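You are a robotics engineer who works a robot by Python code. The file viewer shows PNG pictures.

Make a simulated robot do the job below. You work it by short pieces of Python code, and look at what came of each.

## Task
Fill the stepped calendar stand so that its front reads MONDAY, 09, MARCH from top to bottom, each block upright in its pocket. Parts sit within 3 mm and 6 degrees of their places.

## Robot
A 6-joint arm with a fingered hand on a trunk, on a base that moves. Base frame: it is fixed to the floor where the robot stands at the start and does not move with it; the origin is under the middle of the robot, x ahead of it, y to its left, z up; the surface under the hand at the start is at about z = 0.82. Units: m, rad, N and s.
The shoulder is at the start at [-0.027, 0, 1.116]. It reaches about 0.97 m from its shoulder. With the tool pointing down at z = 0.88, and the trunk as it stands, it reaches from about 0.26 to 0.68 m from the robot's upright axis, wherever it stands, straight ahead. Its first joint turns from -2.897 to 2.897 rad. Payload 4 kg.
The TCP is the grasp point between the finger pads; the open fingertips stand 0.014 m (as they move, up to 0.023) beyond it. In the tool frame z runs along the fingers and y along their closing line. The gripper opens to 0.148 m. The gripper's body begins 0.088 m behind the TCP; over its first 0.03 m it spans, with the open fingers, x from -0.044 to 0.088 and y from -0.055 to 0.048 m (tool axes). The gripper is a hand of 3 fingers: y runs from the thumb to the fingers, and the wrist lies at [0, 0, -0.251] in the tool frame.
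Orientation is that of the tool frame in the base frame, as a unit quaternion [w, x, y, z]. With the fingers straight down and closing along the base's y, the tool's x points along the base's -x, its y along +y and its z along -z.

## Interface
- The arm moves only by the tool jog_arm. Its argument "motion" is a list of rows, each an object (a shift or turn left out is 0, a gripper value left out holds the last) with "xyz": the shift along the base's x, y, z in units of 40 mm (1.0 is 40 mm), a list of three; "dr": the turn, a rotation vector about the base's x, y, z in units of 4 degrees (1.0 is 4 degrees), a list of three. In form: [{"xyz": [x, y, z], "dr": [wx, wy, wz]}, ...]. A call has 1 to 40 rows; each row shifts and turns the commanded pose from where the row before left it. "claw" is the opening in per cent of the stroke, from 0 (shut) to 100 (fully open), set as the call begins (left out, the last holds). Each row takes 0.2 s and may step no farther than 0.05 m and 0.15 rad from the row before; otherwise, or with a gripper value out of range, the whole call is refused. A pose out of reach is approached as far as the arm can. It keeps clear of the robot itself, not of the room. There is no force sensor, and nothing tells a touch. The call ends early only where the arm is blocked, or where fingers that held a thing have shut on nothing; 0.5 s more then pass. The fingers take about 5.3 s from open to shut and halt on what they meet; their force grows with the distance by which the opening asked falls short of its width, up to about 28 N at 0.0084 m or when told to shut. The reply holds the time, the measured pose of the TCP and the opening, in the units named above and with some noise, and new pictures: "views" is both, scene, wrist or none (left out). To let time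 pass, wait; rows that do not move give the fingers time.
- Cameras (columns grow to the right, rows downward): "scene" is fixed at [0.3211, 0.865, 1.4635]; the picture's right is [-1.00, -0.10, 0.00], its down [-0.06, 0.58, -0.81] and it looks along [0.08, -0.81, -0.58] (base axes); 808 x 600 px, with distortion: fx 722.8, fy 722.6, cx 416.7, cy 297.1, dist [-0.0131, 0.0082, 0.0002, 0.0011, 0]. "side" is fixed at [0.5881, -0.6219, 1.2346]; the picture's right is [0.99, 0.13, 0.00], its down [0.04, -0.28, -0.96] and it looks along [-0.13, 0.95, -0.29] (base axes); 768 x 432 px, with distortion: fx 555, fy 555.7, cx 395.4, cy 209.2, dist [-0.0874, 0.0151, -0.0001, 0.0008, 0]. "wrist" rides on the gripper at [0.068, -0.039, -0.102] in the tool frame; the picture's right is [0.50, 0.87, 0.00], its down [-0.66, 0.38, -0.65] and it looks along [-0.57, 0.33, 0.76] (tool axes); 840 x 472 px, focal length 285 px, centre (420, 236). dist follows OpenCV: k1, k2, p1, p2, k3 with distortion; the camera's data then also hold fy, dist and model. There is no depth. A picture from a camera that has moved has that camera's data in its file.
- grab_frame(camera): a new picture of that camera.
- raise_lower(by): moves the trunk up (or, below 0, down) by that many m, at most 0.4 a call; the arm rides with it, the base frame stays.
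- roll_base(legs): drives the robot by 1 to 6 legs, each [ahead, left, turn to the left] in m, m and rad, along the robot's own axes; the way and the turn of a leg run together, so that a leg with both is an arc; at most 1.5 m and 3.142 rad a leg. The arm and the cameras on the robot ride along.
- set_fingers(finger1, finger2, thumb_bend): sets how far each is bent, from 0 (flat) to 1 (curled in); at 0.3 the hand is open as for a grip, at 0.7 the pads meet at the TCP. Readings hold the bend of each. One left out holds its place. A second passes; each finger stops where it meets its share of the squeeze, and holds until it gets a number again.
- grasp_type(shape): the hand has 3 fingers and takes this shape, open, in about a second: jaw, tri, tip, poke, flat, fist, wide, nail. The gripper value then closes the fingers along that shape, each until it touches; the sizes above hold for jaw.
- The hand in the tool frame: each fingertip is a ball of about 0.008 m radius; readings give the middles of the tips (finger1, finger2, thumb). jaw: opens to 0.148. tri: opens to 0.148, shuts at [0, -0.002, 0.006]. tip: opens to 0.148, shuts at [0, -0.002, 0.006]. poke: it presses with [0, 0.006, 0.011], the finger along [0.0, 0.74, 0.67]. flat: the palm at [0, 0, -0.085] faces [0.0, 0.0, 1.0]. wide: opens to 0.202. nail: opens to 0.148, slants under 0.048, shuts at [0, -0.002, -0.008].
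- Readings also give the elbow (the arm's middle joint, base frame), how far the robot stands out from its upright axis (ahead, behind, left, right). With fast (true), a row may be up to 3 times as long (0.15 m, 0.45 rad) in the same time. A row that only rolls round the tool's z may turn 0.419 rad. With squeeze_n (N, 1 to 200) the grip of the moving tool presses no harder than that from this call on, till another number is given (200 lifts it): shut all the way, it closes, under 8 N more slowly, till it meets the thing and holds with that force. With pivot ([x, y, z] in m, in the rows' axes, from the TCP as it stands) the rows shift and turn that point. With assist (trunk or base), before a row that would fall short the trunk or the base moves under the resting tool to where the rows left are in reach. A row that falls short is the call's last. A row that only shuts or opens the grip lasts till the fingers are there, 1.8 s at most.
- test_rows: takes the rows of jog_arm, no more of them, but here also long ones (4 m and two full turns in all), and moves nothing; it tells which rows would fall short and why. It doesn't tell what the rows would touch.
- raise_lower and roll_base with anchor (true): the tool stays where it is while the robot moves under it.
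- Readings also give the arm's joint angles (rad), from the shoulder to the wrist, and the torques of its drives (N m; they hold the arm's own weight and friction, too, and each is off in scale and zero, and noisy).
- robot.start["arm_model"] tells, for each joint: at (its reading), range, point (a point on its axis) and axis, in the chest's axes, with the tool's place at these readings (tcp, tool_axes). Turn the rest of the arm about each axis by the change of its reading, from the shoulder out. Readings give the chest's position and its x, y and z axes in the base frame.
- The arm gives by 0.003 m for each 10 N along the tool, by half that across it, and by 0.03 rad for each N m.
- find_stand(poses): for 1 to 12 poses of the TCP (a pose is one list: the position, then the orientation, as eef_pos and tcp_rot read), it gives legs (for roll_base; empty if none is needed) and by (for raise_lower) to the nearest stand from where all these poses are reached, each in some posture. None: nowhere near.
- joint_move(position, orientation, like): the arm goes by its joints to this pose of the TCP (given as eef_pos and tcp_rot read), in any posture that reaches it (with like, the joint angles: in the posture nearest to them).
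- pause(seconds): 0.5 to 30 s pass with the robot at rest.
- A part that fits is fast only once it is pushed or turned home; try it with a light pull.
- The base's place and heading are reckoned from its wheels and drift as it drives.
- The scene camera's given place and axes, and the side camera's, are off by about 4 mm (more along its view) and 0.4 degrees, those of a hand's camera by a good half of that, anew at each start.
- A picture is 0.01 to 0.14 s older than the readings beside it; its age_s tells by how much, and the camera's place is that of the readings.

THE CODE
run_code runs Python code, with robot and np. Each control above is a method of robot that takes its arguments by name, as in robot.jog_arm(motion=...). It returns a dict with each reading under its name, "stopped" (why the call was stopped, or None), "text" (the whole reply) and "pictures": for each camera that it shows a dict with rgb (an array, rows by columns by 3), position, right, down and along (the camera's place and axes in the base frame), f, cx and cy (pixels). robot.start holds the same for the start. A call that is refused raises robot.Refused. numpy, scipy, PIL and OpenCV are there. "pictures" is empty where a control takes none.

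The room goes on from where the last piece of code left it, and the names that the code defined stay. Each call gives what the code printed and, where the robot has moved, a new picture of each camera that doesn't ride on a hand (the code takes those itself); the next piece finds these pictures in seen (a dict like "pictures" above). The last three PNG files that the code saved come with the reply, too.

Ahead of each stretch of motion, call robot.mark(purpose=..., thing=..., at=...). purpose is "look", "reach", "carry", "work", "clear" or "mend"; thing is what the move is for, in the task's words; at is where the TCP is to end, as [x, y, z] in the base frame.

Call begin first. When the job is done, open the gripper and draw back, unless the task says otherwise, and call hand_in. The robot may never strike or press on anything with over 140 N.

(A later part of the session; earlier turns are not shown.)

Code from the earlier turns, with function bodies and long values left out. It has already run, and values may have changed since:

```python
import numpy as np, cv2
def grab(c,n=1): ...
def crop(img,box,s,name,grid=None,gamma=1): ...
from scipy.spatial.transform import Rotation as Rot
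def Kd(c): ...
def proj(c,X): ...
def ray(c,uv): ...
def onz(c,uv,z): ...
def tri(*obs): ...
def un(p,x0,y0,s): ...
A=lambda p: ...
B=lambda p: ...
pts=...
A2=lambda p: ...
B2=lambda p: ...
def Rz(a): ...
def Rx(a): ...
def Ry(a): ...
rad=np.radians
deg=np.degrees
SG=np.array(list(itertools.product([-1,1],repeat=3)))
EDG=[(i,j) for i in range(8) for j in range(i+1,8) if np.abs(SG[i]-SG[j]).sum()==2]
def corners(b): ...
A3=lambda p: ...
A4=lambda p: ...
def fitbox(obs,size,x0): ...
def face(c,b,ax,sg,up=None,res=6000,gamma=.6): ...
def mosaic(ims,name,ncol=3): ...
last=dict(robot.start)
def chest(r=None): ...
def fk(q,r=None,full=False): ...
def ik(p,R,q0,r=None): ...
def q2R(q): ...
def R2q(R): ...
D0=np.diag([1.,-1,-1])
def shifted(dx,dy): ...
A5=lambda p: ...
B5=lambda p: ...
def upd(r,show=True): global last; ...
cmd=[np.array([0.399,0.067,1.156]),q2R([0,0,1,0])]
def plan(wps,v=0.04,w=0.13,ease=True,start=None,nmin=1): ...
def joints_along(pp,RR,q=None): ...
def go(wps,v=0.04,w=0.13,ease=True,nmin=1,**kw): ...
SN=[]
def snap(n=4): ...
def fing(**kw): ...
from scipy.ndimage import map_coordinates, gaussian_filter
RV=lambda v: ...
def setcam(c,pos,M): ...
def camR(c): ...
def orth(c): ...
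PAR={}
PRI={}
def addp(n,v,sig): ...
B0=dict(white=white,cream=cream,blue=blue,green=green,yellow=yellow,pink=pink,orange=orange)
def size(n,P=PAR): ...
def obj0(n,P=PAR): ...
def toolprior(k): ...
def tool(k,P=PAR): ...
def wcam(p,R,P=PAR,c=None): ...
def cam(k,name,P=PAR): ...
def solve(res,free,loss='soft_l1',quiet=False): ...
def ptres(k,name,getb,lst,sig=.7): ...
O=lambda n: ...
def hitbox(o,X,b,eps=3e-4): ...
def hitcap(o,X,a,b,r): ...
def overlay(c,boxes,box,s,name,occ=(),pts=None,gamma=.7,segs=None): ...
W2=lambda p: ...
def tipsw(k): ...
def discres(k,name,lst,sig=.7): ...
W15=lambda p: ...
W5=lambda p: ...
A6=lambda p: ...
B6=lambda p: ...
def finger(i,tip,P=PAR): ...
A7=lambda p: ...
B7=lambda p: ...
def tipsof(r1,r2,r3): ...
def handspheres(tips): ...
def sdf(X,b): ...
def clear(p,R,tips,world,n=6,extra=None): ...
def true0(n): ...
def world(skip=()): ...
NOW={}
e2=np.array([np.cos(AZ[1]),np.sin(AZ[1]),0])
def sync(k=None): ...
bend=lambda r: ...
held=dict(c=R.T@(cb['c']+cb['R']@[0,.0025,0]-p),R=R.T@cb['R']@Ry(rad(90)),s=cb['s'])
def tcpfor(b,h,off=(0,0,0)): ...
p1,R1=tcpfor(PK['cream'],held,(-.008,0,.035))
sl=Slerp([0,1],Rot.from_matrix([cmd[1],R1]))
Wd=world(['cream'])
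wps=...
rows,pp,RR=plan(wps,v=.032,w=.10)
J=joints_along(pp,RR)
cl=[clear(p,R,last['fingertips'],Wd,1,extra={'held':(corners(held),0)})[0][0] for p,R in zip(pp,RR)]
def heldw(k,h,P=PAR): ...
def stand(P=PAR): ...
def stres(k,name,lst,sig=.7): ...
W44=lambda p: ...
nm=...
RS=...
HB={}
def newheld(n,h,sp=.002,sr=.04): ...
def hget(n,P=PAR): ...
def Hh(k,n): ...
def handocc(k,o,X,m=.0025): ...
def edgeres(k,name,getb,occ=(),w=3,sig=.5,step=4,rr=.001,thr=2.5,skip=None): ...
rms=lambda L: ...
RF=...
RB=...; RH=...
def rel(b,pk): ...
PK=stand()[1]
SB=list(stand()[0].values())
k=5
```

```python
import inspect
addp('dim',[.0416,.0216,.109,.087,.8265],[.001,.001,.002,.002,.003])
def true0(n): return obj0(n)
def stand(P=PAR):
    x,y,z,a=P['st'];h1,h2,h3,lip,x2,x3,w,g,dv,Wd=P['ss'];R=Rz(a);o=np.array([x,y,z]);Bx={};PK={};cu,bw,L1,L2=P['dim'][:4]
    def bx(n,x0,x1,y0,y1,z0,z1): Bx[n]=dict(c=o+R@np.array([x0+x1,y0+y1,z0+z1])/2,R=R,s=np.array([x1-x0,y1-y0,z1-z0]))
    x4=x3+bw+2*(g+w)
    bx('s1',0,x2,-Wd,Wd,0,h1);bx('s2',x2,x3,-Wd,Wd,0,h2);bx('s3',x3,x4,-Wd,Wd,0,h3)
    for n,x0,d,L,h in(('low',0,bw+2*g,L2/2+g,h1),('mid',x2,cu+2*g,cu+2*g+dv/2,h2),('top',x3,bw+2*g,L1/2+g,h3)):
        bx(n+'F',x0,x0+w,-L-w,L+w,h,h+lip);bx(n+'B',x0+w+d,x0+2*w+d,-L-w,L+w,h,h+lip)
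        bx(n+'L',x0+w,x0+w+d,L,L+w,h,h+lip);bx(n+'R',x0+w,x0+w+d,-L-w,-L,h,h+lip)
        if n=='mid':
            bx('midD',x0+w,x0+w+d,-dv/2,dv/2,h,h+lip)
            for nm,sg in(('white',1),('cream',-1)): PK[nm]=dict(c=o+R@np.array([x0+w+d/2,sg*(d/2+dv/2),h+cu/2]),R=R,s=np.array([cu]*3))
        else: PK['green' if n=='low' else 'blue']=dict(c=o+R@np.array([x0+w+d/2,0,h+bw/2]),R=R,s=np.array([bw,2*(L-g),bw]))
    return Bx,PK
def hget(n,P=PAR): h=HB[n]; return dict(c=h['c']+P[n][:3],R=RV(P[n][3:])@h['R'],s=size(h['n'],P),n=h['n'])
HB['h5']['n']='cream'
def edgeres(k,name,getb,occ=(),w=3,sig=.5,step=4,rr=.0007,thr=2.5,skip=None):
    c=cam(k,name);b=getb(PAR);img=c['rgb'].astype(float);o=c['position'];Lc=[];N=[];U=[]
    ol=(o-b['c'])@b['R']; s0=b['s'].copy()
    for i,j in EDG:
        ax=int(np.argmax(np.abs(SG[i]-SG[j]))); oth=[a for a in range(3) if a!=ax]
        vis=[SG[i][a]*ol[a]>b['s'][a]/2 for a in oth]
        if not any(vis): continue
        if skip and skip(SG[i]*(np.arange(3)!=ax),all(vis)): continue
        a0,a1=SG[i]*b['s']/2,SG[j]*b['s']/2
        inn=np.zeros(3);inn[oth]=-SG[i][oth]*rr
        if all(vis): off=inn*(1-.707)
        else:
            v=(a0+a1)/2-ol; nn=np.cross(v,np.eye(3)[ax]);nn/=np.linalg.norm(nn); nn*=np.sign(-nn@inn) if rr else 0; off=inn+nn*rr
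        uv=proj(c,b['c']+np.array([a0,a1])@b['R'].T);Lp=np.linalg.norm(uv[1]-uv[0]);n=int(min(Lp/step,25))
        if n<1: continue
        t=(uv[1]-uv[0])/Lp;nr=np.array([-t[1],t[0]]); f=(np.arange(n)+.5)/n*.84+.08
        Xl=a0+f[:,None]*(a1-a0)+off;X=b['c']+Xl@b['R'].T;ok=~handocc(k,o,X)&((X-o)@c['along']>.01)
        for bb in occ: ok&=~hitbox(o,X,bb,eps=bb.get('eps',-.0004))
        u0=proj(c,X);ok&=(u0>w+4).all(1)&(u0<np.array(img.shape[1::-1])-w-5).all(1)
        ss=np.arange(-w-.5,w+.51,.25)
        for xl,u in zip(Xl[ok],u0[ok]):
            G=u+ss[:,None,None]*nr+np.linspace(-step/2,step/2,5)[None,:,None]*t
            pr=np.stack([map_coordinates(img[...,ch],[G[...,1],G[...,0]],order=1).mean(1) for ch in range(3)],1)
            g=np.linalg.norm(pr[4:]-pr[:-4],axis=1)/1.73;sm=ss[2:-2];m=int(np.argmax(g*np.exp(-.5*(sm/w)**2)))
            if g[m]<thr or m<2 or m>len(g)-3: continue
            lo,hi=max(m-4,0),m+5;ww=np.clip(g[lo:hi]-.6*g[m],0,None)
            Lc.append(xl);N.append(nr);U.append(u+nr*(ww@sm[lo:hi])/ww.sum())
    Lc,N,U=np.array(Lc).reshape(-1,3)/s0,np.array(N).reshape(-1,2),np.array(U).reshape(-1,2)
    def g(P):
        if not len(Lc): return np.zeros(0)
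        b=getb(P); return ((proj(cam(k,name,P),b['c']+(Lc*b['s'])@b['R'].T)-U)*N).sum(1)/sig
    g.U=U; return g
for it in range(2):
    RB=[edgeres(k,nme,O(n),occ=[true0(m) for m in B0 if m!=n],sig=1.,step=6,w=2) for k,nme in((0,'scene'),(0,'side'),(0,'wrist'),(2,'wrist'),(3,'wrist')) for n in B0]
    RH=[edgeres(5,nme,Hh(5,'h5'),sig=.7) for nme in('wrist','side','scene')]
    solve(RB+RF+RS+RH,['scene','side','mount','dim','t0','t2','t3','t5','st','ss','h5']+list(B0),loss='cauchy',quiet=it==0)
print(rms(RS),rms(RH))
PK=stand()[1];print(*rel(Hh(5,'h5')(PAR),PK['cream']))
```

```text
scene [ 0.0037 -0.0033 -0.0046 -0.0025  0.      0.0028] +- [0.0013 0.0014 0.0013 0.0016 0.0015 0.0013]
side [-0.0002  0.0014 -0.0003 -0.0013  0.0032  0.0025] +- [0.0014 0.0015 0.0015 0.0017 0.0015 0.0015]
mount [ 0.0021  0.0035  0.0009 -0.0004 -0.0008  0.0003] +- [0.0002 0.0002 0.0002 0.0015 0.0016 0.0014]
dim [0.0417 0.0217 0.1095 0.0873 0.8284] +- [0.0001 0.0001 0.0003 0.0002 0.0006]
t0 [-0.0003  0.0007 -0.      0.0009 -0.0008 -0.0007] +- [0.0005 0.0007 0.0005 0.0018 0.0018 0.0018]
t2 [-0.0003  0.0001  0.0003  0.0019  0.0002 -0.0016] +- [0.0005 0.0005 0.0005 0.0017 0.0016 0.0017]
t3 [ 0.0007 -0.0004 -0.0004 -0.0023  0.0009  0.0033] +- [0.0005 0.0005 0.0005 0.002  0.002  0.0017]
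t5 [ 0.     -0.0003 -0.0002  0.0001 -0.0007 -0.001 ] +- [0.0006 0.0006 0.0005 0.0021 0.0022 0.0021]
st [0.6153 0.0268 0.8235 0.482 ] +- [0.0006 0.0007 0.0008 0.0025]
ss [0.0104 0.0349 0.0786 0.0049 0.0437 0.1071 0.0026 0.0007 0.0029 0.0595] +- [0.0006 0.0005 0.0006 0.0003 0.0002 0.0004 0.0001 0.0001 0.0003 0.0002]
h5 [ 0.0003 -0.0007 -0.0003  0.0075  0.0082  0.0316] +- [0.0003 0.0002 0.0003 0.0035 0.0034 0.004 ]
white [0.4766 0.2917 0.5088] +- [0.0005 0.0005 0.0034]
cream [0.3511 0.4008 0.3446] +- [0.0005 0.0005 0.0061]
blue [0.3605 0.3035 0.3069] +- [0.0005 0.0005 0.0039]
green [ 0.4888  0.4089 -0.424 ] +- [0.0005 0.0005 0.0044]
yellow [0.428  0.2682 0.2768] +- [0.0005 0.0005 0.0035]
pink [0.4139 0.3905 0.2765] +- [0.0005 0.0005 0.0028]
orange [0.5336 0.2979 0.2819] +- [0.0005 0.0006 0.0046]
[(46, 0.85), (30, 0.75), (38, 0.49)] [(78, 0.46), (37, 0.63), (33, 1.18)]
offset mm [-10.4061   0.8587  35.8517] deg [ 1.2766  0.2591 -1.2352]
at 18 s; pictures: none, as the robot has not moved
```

```python
sync(5)
r=go([tcpfor(PK['cream'],hget('h5'),(0,0,.008))],v=.01)
s=snap();k=len(SN)-1
def standres(k,name,occ=(),w=2,sig=1.):
    Bx=stand()[0]; out=[]
    for n in Bx:
        oc=[dict(b,eps=.0003) for m,b in Bx.items() if m!=n]+list(occ)
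        # only silhouette edges at the top of rims and steps
        if n[0]=='s': sk=lambda sg,both:not(sg[2]==1 and sg[1]!=0 or sg[2]==0 and sg[0]==-1)
        elif n[-1] in 'FB': sk=lambda sg,both:both or sg[2]!=1 or sg[1]!=0
        else: sk=lambda sg,both:sg[2]!=1 or sg[0]!=0
        out.append(edgeres(k,name,(lambda P,b=Bx[n]:b),occ=oc,w=w,sig=sig,step=8,rr=.0001,thr=2,skip=sk))
    return out
def measure(k,hn,tgt,others=(),show=True,wbox=(140,0,640,340),cams=('wrist','side','scene')):
    tool(k)
    for it,w in enumerate((4,2.5,2)):
        hb=[Hh(k,hn)(PAR)] if hn else []
        R1=standres(k,'wrist',occ=[dict(b,eps=-.002) for b in hb+list(others)],w=w)
        SBx=list(stand()[0].values())
        R2=[edgeres(k,nme,Hh(k,hn),occ=[dict(b,eps=-.001) for b in SBx+list(others)],sig=.7 if nme!='scene' else 1.2,w=w if nme=='wrist' else min(w,2.5)) for nme in cams] if hn else []
        R3=[edgeres(k,'wrist',(lambda P,b=b:b),occ=[dict(x,eps=-.001) for x in SBx+hb+[o for o in others if o is not b]],w=w,sig=1.,step=8) for b in others]
        solve(R1+R2+R3,['t%d'%k]+([hn] if hn else []),loss='cauchy',quiet=it<2)
    a=np.concatenate([g(PAR) for g in R1]);print('stand',len(a),np.median(np.abs(a)).round(2) if len(a) else 0,'held',rms(R2),'others',rms(R3))
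    hb=[Hh(k,hn)(PAR)] if hn else []
    if hn: print(*rel(hb[0],tgt))
    if show:
        al=hb+SBx+list(others)
        overlay(cam(k,'wrist'),al,wbox,1600/(wbox[2]-wbox[0]),'a.png')
        mosaic([overlay(cam(k,'side'),hb+list(others),(450,255,615,400),5.5,None,occ=SBx),overlay(cam(k,'scene'),hb+list(others),(150,225,300,370),5.5,None,occ=SBx)],'b.png',2)
newheld('h6',hget('h5'),.0005,.01)
measure(k,'h6',PK['cream'])
```

```text
rows 4 stopped None t 19.4 cmd [0.6681 0.0521 0.899 ] err mm [ 1.3759  0.6864 -0.3287] deg [ 0.3017  0.2393 -0.268 ]
  w 0.009 [0.67, 0.49, 0.66] [[0.011, 0.0078, 0.0055], [-0.0414, 0.0216, 0.0056], [0.0007, -0.0137, 0.0051]] q [0.065, 0.621, 0.0, 1.916, 2.18, 0.48, -2.128] tq [-0.09, -19.79, 0.08, -3.77, 0.33, 0.75, 0.05] chest [0.0035, -0.0013, 1.1208]
snap 6
t6 [ 0.0003 -0.0005  0.0014  0.002  -0.0016 -0.002 ] +- [0.0001 0.0001 0.0001 0.0016 0.002  0.0011]
h6 [ 0.0002 -0.     -0.0002  0.0043 -0.0008 -0.0009] +- [0.0001 0.0001 0.0001 0.003  0.003  0.0035]
stand 172 0.42 held [(78, 0.39), (37, 0.25), (34, 0.33)] others []
offset mm [ 1.0114 -0.3395  8.7761] deg [ 0.4684  0.2064 -0.2347]
at 19 s; pictures: scene, side, a.png, b.png
```

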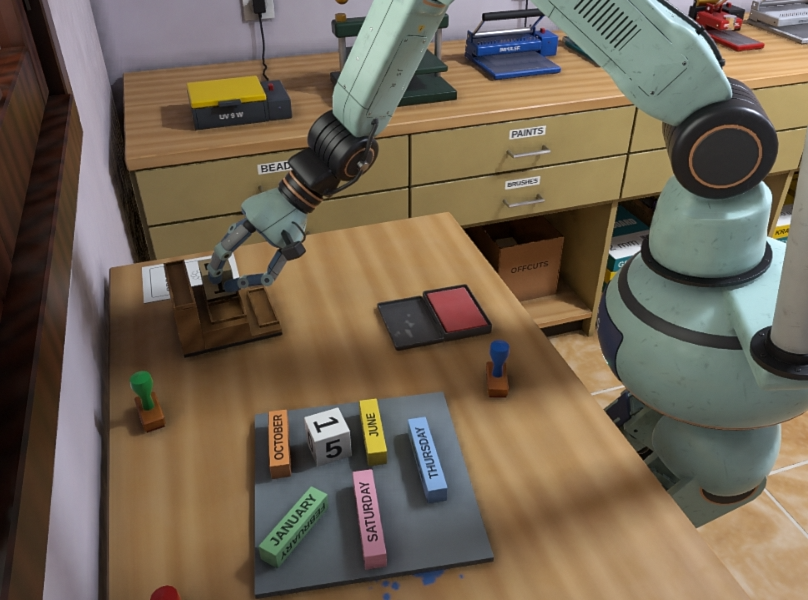

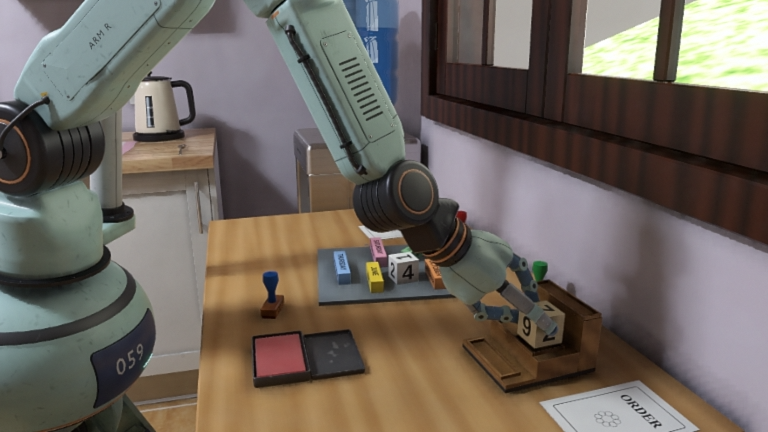

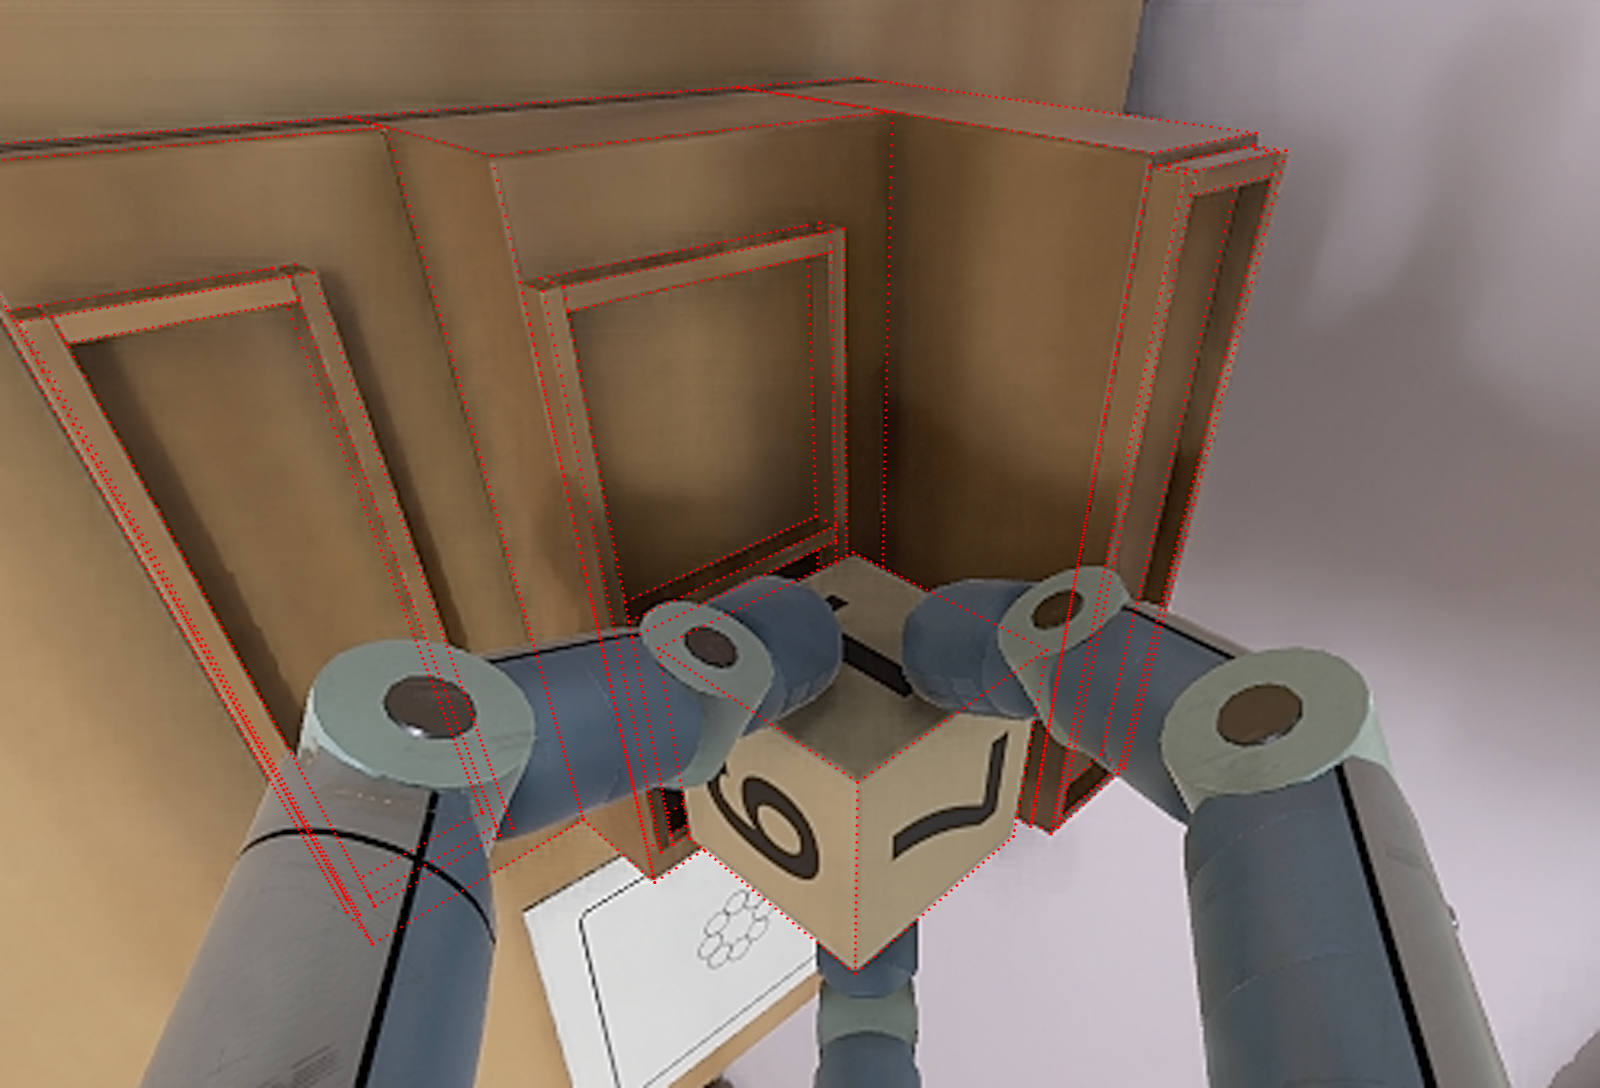

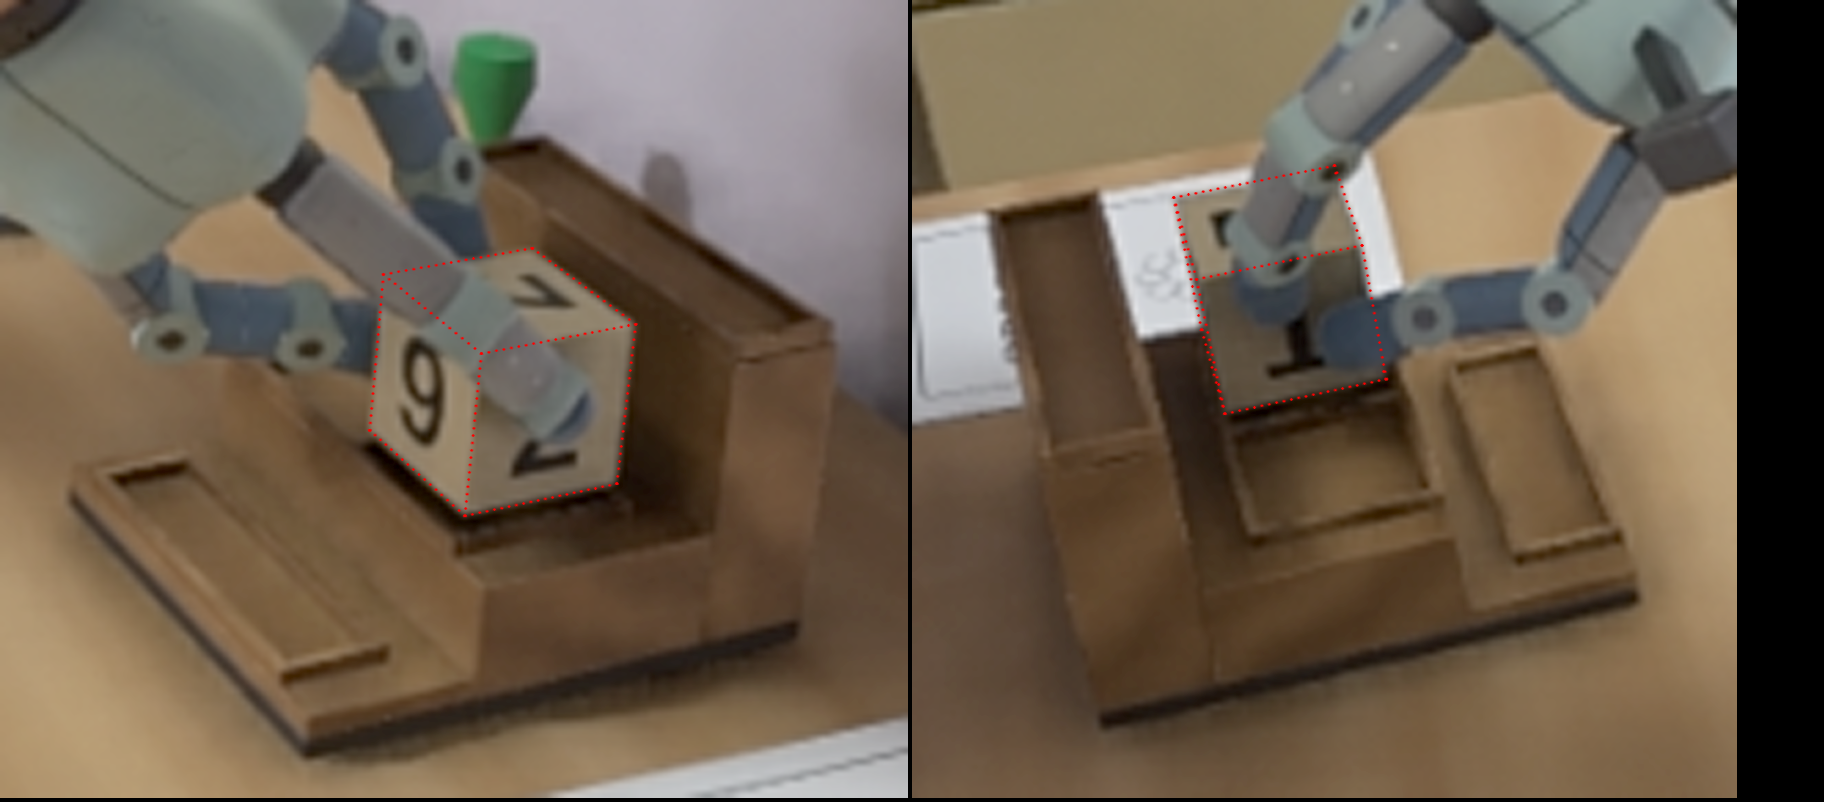

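```python
sync(6); h=hget('h6')
r=go([tcpfor(PK['cream'],h,(0,0,.007)),tcpfor(PK['cream'],h,(0,0,.0025))],v=.002,ease=False)
s=snap();k=len(SN)-1
newheld('h7',hget('h6'),.001,.03)
measure(k,'h7',PK['cream'])
```

```text
rows 4 stopped None t 20.7 cmd [0.6682 0.052  0.8933] err mm [ 2.0693  0.8748 -1.0405] deg [-0.3265  0.0465  0.2385]
  w 0.009 [0.67, 0.49, 0.66] [[0.011, 0.0078, 0.0055], [-0.0414, 0.0216, 0.0056], [0.0007, -0.0137, 0.0051]] q [0.066, 0.634, 0.0, 1.923, 2.217, 0.494, -2.182] tq [0.36, -18.99, 0.14, -3.92, 0.28, 0.8, 0.1] chest [0.0034, -0.0013, 1.1208]
snap 7
t7 [ 0.0005  0.0007 -0.0004  0.0002 -0.0043  0.0007] +- [0.0001 0.0001 0.0001 0.0016 0.002  0.0011]
h7 [ 0.0018 -0.0012 -0.0019  0.0157  0.004  -0.0024] +- [0.0002 0.0001 0.0002 0.0038 0.0036 0.0039]
stand 166 0.77 held [(66, 0.93), (23, 0.99), (25, 0.73)] others []
offset mm [1.448  2.0052 1.7382] deg [-0.0241  0.5981  0.9056]
at 21 s; pictures: scene, side, a.png, b.png
```

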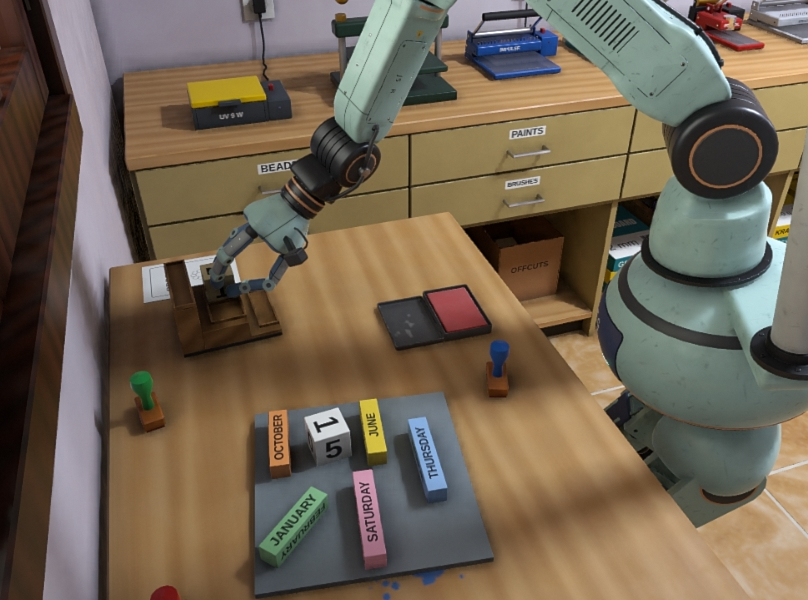

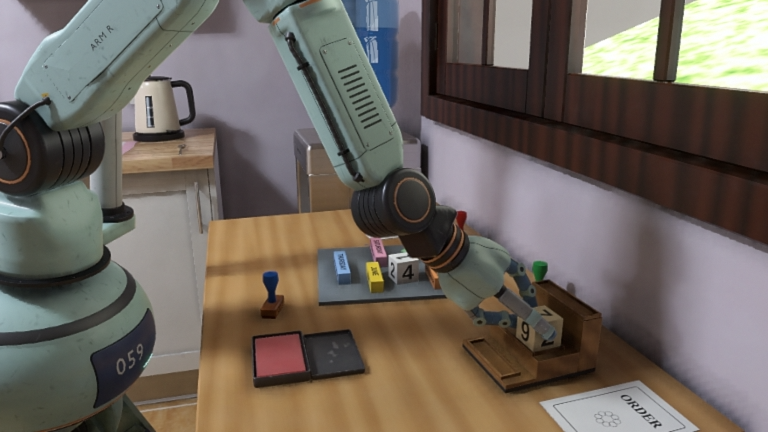

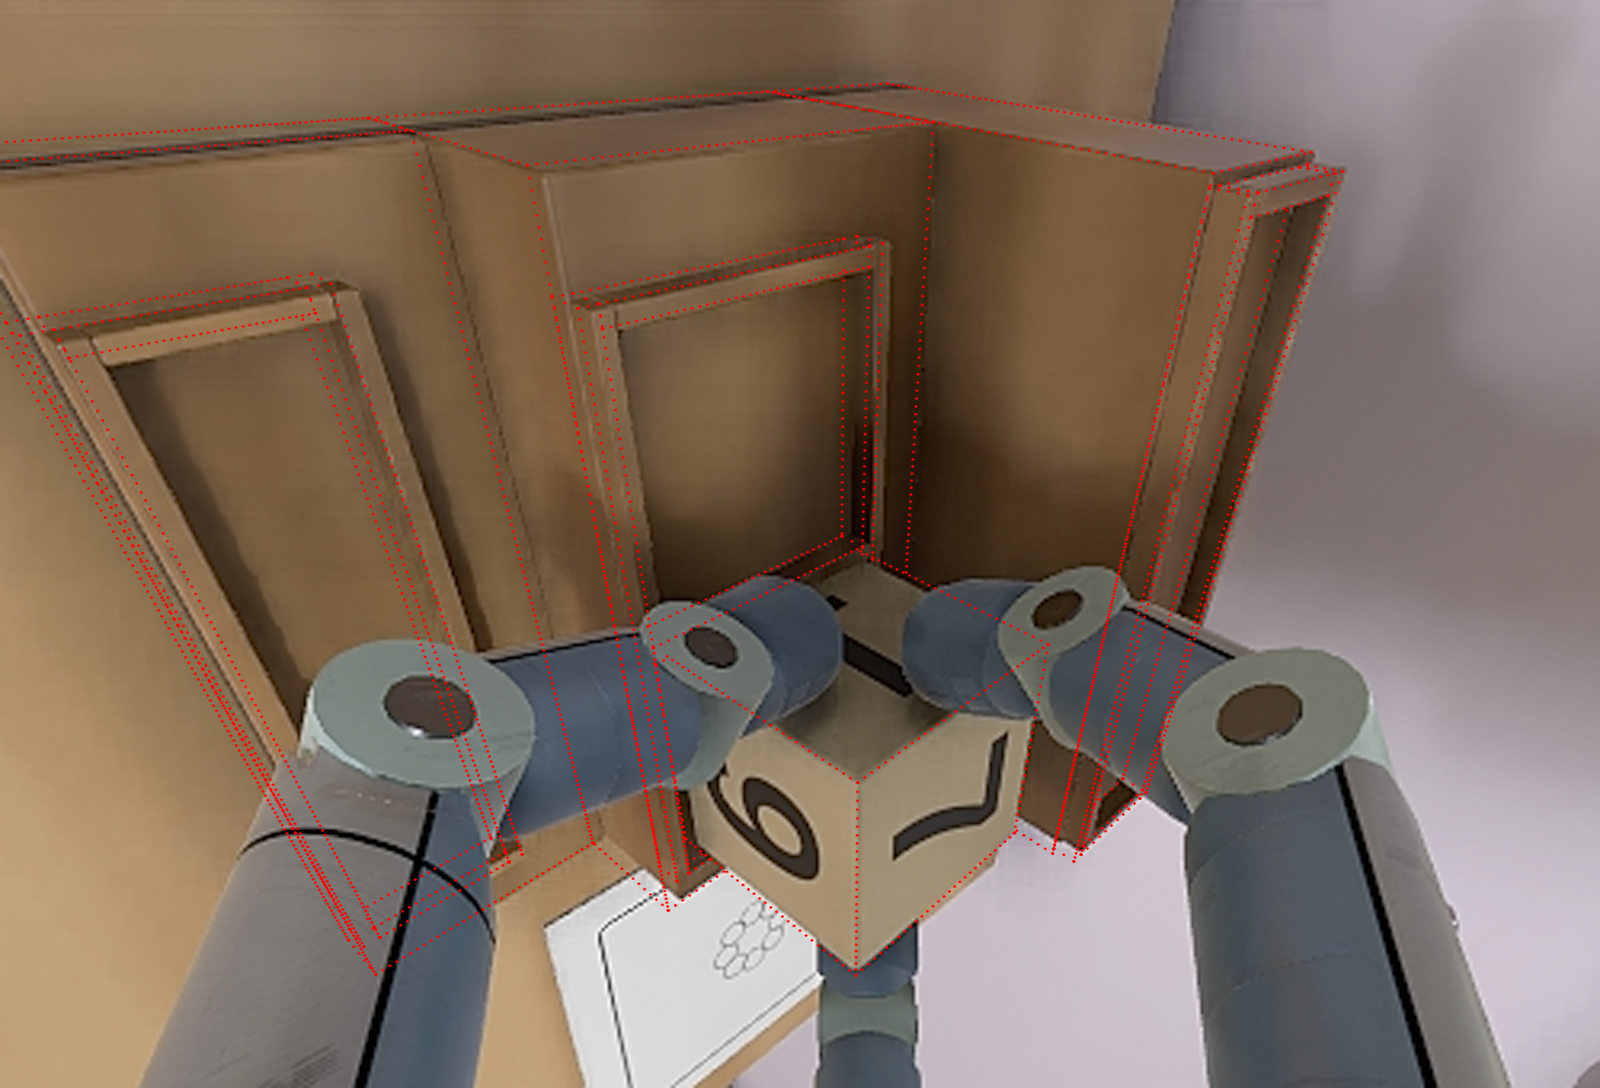

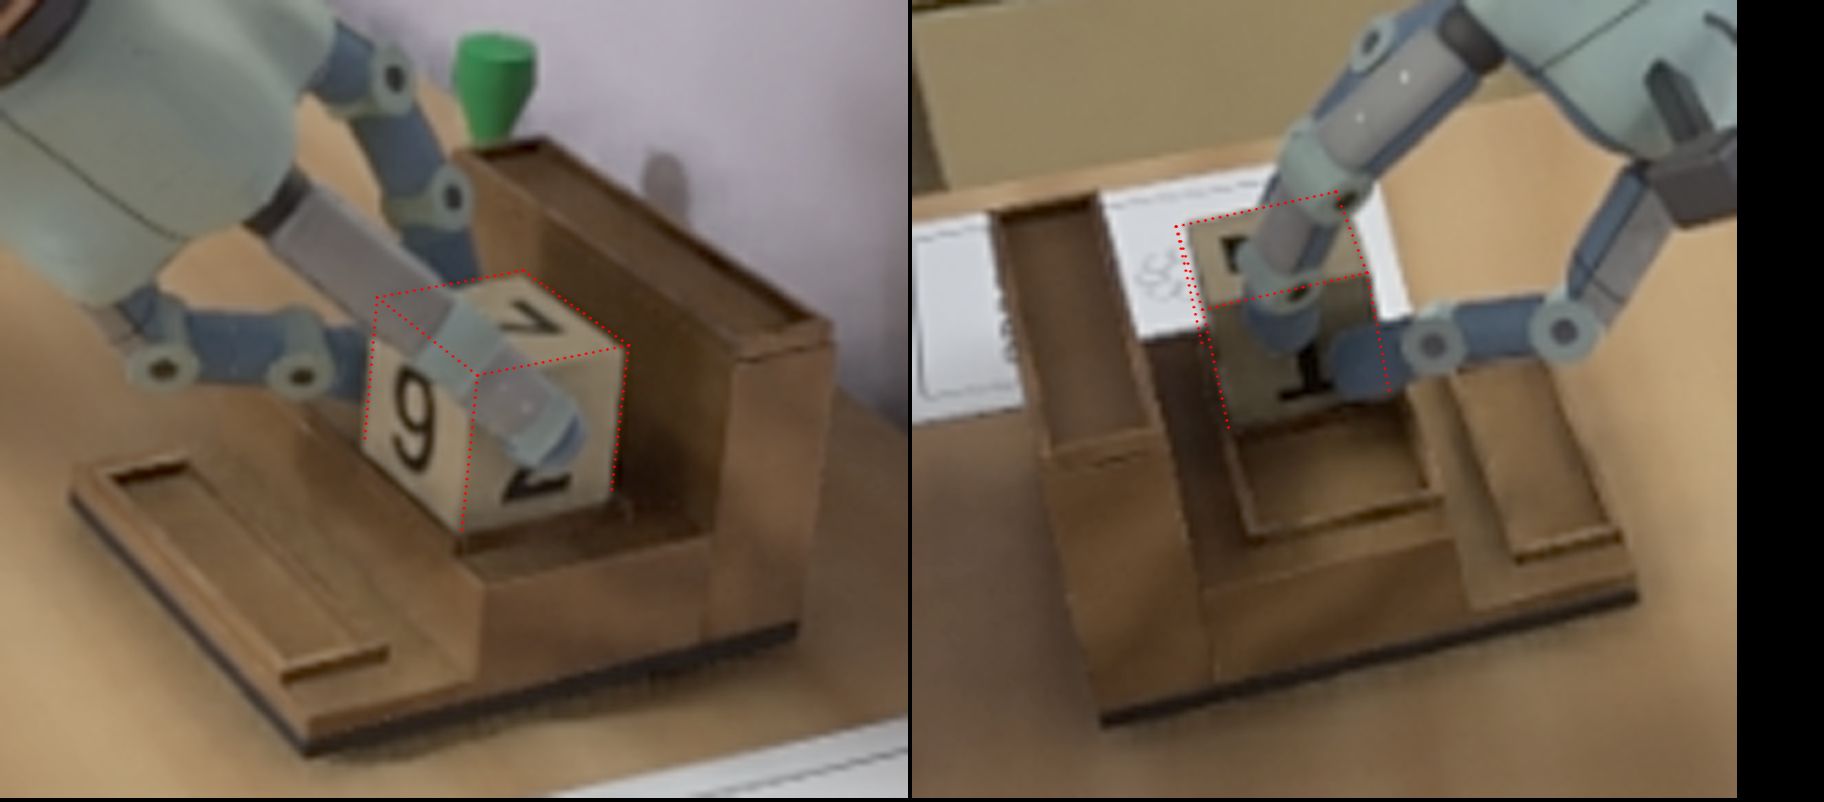

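```python
def measure(k,hn,tgt,others=(),show=True,wbox=(140,0,640,340),cams=('wrist','side','scene'),usestand=True,sbox=((450,255,615,400),(150,225,300,370)),nrand=2):
    tool(k); tn='t%d'%k; p0,R0=SN[k]['tp']; PRI[tn]=(np.zeros(6),np.array([.0015]*3+[rad(.3)]*3))
    pc_,Rc=SN[k]['cmd']; d0=np.r_[pc_-p0,Rot.from_matrix(Rc@R0.T).as_rotvec()]
    SBx=list(stand()[0].values()); best=None; rng=np.random.default_rng(0)
    starts=[d0,np.r_[d0[:3],0,0,0],np.zeros(6)]+[d0/2+rng.normal(size=6)*[.001,.001,.001,.003,.003,.003] for i in range(nrand)]
    for st_ in starts:
        PAR[tn]=st_.copy()
        if hn: PAR[hn]=np.zeros(6)
        for it,w in enumerate((4,3,2)):
            hb=[Hh(k,hn)(PAR)] if hn else []
            R1=standres(k,'wrist',occ=[dict(b,eps=-.002) for b in hb+list(others)],w=w) if usestand else []
            R2=[edgeres(k,nme,Hh(k,hn),occ=[dict(b,eps=-.001) for b in SBx+list(others)],sig=.7 if nme!='scene' else 1.,w=w if nme=='wrist' else min(w,2.5)) for nme in cams] if hn else []
            R3=[edgeres(k,'wrist',(lambda P,b=b:b),occ=[dict(x,eps=-.001) for x in SBx+hb+[o for o in others if o is not b]],w=w,sig=1.,step=8) for b in others]
            solve(R1+R2+R3,[tn]+([hn] if hn else []),loss='cauchy',quiet=True)
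        a=np.concatenate([g(PAR) for g in R1+R2+R3]); score=np.exp(-a*a).sum()
        print('score %.0f of %d'%(score,len(a)),(tool(k)[0]-pc_)*1e3,*(rel(Hh(k,hn)(PAR),tgt) if hn else ()))
        if best is None or score>best[0]: best=(score,dict(PAR),rms(R2),rms(R3))
    PAR.update(best[1]); print('held',best[2],'others',best[3],'tool-cmd',(tool(k)[0]-pc_)*1e3,deg(Rot.from_matrix(tool(k)[1]@Rc.T).as_rotvec()))
    hb=[Hh(k,hn)(PAR)] if hn else []
    if hn: print('BEST',*rel(hb[0],tgt),'in hand',PAR[hn])
    if show:
        overlay(cam(k,'wrist'),hb+SBx+list(others),wbox,1400/(wbox[2]-wbox[0]),'a.png')
        mosaic([overlay(cam(k,'side'),hb+list(others),sbox[0],5,None,occ=SBx),overlay(cam(k,'scene'),hb+list(others),sbox[1],5,None,occ=SBx)],'b.png',2)
newheld('h7',hget('h6'),.0003,.01)
measure(7,'h7',PK['cream'])
```

```text
score 216 of 291 [-0.3268  0.2735 -1.5064] offset mm [-0.1209  0.3138  1.2945] deg [-0.604  -0.429   0.0171]
score 216 of 289 [-0.3193  0.2354 -1.4775] offset mm [-0.1213  0.2994  1.3165] deg [-0.5837 -0.4029  0.0744]
score 201 of 277 [ 0.0761  0.1547 -1.2921] offset mm [0.1278 0.3288 1.5129] deg [-0.4206 -0.079   0.4535]
score 206 of 284 [-0.0098  0.1128 -1.2584] offset mm [0.0514 0.2834 1.5201] deg [-0.4379 -0.0783  0.4277]
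score 192 of 284 [ 1.8155  1.2405 -2.2025] offset mm [1.5563 0.8705 1.1176] deg [-0.7693 -0.4146 -0.1412]
held [(63, 0.6), (24, 0.32), (25, 0.56)] others [] tool-cmd [-0.3268  0.2735 -1.5064] [-0.1112 -0.5942 -0.0339]
BEST offset mm [-0.1209  0.3138  1.2945] deg [-0.604  -0.429   0.0171] in hand [ 0.      0.     -0.0001 -0.0003 -0.0021 -0.0036]
at 21 s; pictures: a.png, b.png
```

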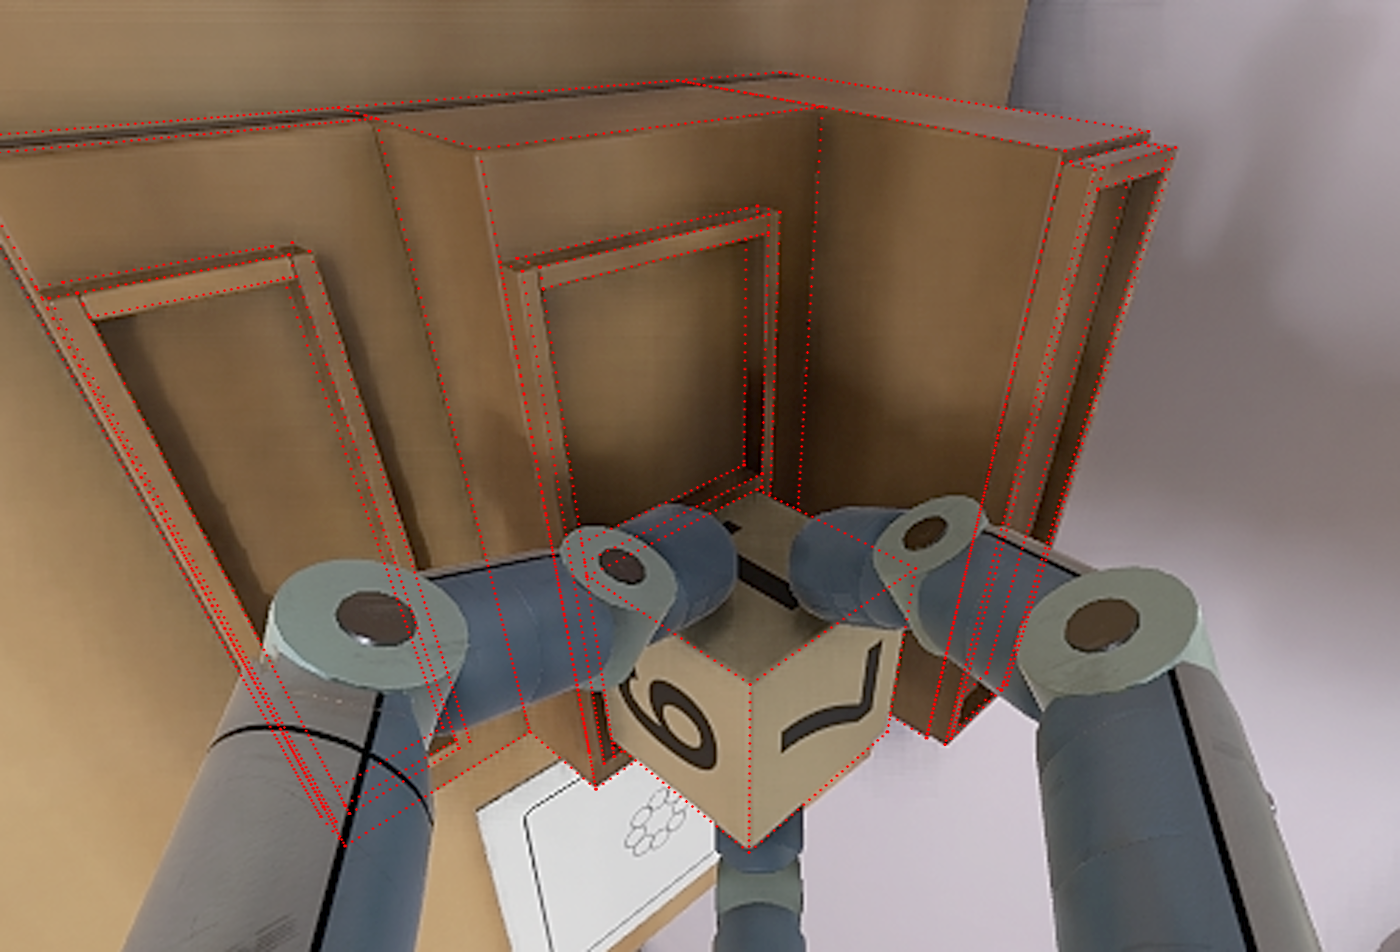

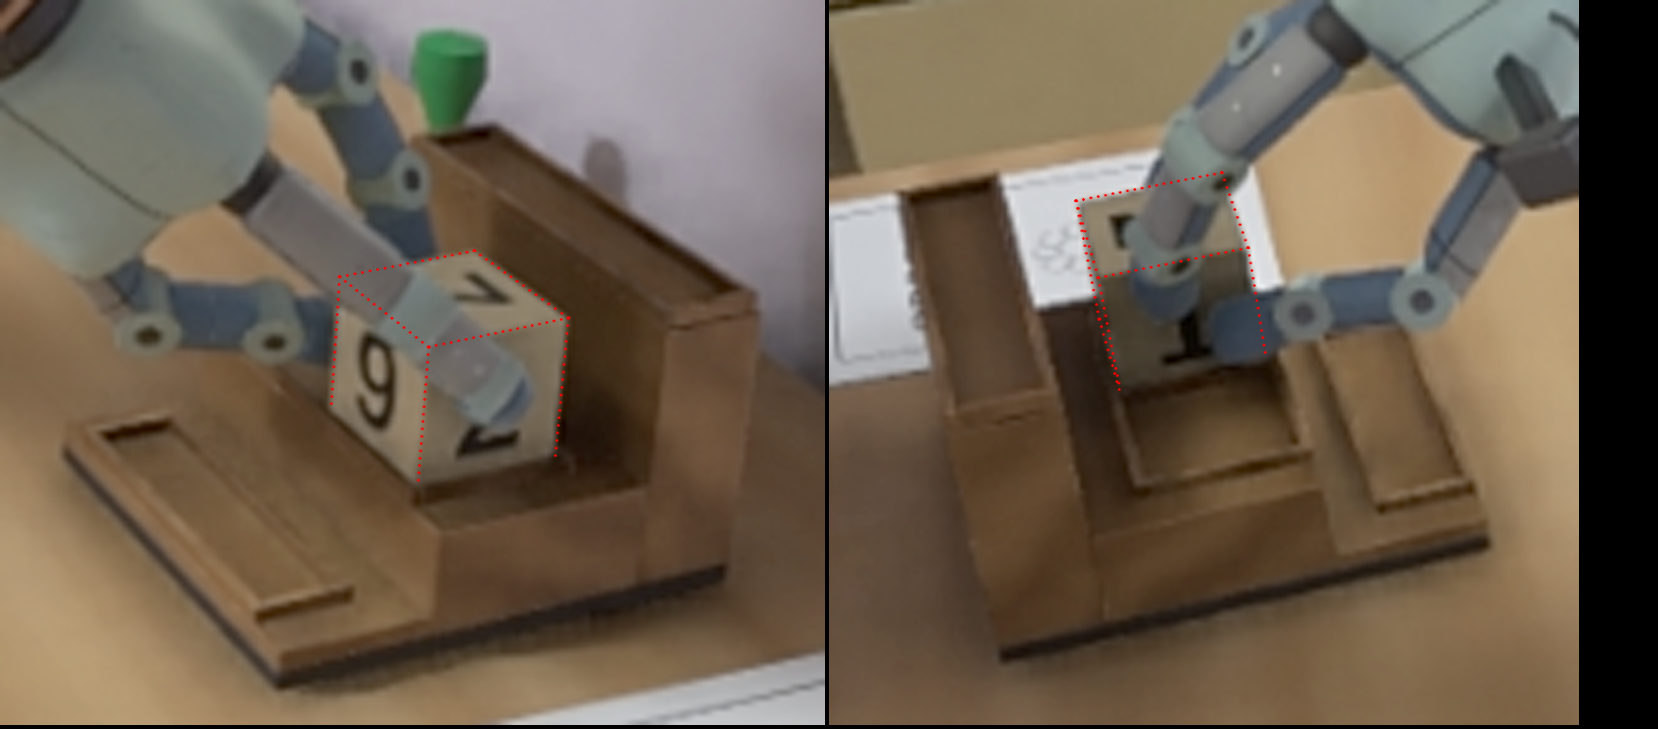

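```python
sync(7)
r=go([(cmd[0]+[0,0,-.0012],cmd[1])],v=.002,ease=False)
robot.mark(purpose='clear',thing='number cube with the 9',at=(cmd[0]+[-.012,-.006,.05]).round(4).tolist())
r=fing(finger1=bend(.021),finger2=bend(.057),thumb_bend=bend(.021))
s=snap();k=len(SN)-1
NOW['cream']=stand()[1]['cream']
wb=true0('white');Wd=world(['white']);PK=stand()[1]
def wgrasp(ln,zb):
    # pair on the +x face, finger2 on the -x face; zb: height of finger2's tip over the cube's middle
    Rr=Ry(rad(ln))@Rz(rad(-30))@D0
    pair=Rr@(-e2*.0065+[0,0,.006]); sep=.0555/np.cos(rad(ln))
    return np.array([.0285,0,zb-sep*np.sin(rad(ln))])-pair,Rr,sep
for ln in(0,5,10):
    for zb in(.008,.011,.014):
        pr,Rr,sep=wgrasp(ln,zb); Rp=PK['white']['R']@Rz(np.pi)
        print(ln,zb,Rr@e2,clear(wb['c']+wb['R']@pr,wb['R']@Rr,tipsof(.021,.057,.021),Wd,2),clear(PK['white']['c']+Rp@pr,Rp@Rr,tipsof(.02,.051,.02),Wd,3))
crop(s['wrist']['rgb'],(140,0,640,340),2.5,'a.png',gamma=.7)
```

```text
rows 1 stopped None t 21.0 cmd [0.6679 0.0523 0.8906] err mm [ 1.096  -0.2986  0.4659] deg [0.0644 0.5955 0.4627]
  w 0.009 [0.67, 0.49, 0.66] [[0.011, 0.0078, 0.0055], [-0.0414, 0.0216, 0.0056], [0.0007, -0.0137, 0.0051]] q [0.066, 0.637, 0.0, 1.922, 2.217, 0.496, -2.182] tq [0.38, -19.28, 0.14, -3.86, 0.3, 0.78, 0.06] chest [0.0034, -0.0013, 1.1208]
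fingers None 22.1 0.0217 [0.63, 0.43, 0.63] [[0.0189, 0.0115, 0.0059], [-0.0505, 0.0293, 0.0055], [0.0004, -0.0209, 0.0063]] err [ 0.996  -0.2986  0.6659] [0.13, -19.06, 0.15, -3.65, 0.24, 0.63, 0.09]
snap 8
0 0.008 [-1.  0.  0.] [(3.0, 'f2tip', 'yellow'), (4.3, 'f1tip', 'orange')] [(-9.6, 'f2dist', 'topF'), (-6.9, 'f2dist', 's3'), (-5.1, 'f2mid', 'topF')]
0 0.011 [-1.  0.  0.] [(5.1, 'f2tip', 'yellow'), (6.2, 'f1tip', 'orange')] [(-7.0, 'f2dist', 'topF'), (-6.0, 'f2dist', 's3'), (-2.1, 'f2mid', 'topF')]
0 0.014 [-1.  0.  0.] [(7.6, 'f2tip', 'yellow'), (8.5, 'f1tip', 'orange')] [(-6.9, 'f2dist', 'topF'), (-4.1, 'f2dist', 's3'), (0.9, 'f2mid', 'topF')]
5 0.008 [-0.9962 -0.      0.0872] [(0.7, 'f1dist', 'orange'), (2.1, 'f1tip', 'orange')] [(-7.8, 'f2dist', 'topF'), (-5.4, 'f2dist', 's3'), (-3.9, 'f2mid', 'topF')]
5 0.011 [-0.9962 -0.      0.0872] [(3.1, 'f1tip', 'orange'), (3.5, 'f1dist', 'orange')] [(-5.8, 'f2dist', 'topF'), (-4.3, 'f2dist', 's3'), (-1.0, 'f2mid', 'topF')]
5 0.014 [-0.9962 -0.      0.0872] [(4.8, 'f1tip', 'orange'), (6.4, 'f1dist', 'orange')] [(-5.3, 'f2dist', 'topF'), (-2.9, 'f2dist', 's3'), (2.0, 'f2mid', 'topF')]
10 0.008 [-0.9848  0.      0.1736] [(-4.4, 'f1dist', 'orange'), (2.0, 'f1tip', 'orange')] [(-5.3, 'f2dist', 'topF'), (-3.4, 'f2dist', 's3'), (-2.1, 'f2mid', 'topF')]
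10 0.011 [-0.9848  0.      0.1736] [(-2.0, 'f1dist', 'orange'), (2.0, 'f1tip', 'orange')] [(-3.8, 'f2dist', 'topF'), (-2.4, 'f2dist', 's3'), (0.5, 'f2mid', 'topF')]
10 0.014 [-0.9848  0.      0.1736] [(0.8, 'f1dist', 'orange'), (2.4, 'f1tip', 'orange')] [(-3.2, 'f2dist', 'topF'), (-1.4, 'f2dist', 's3'), (3.2, 'f2tip', 's3')]
at 22 s; pictures: scene, side, a.png
```

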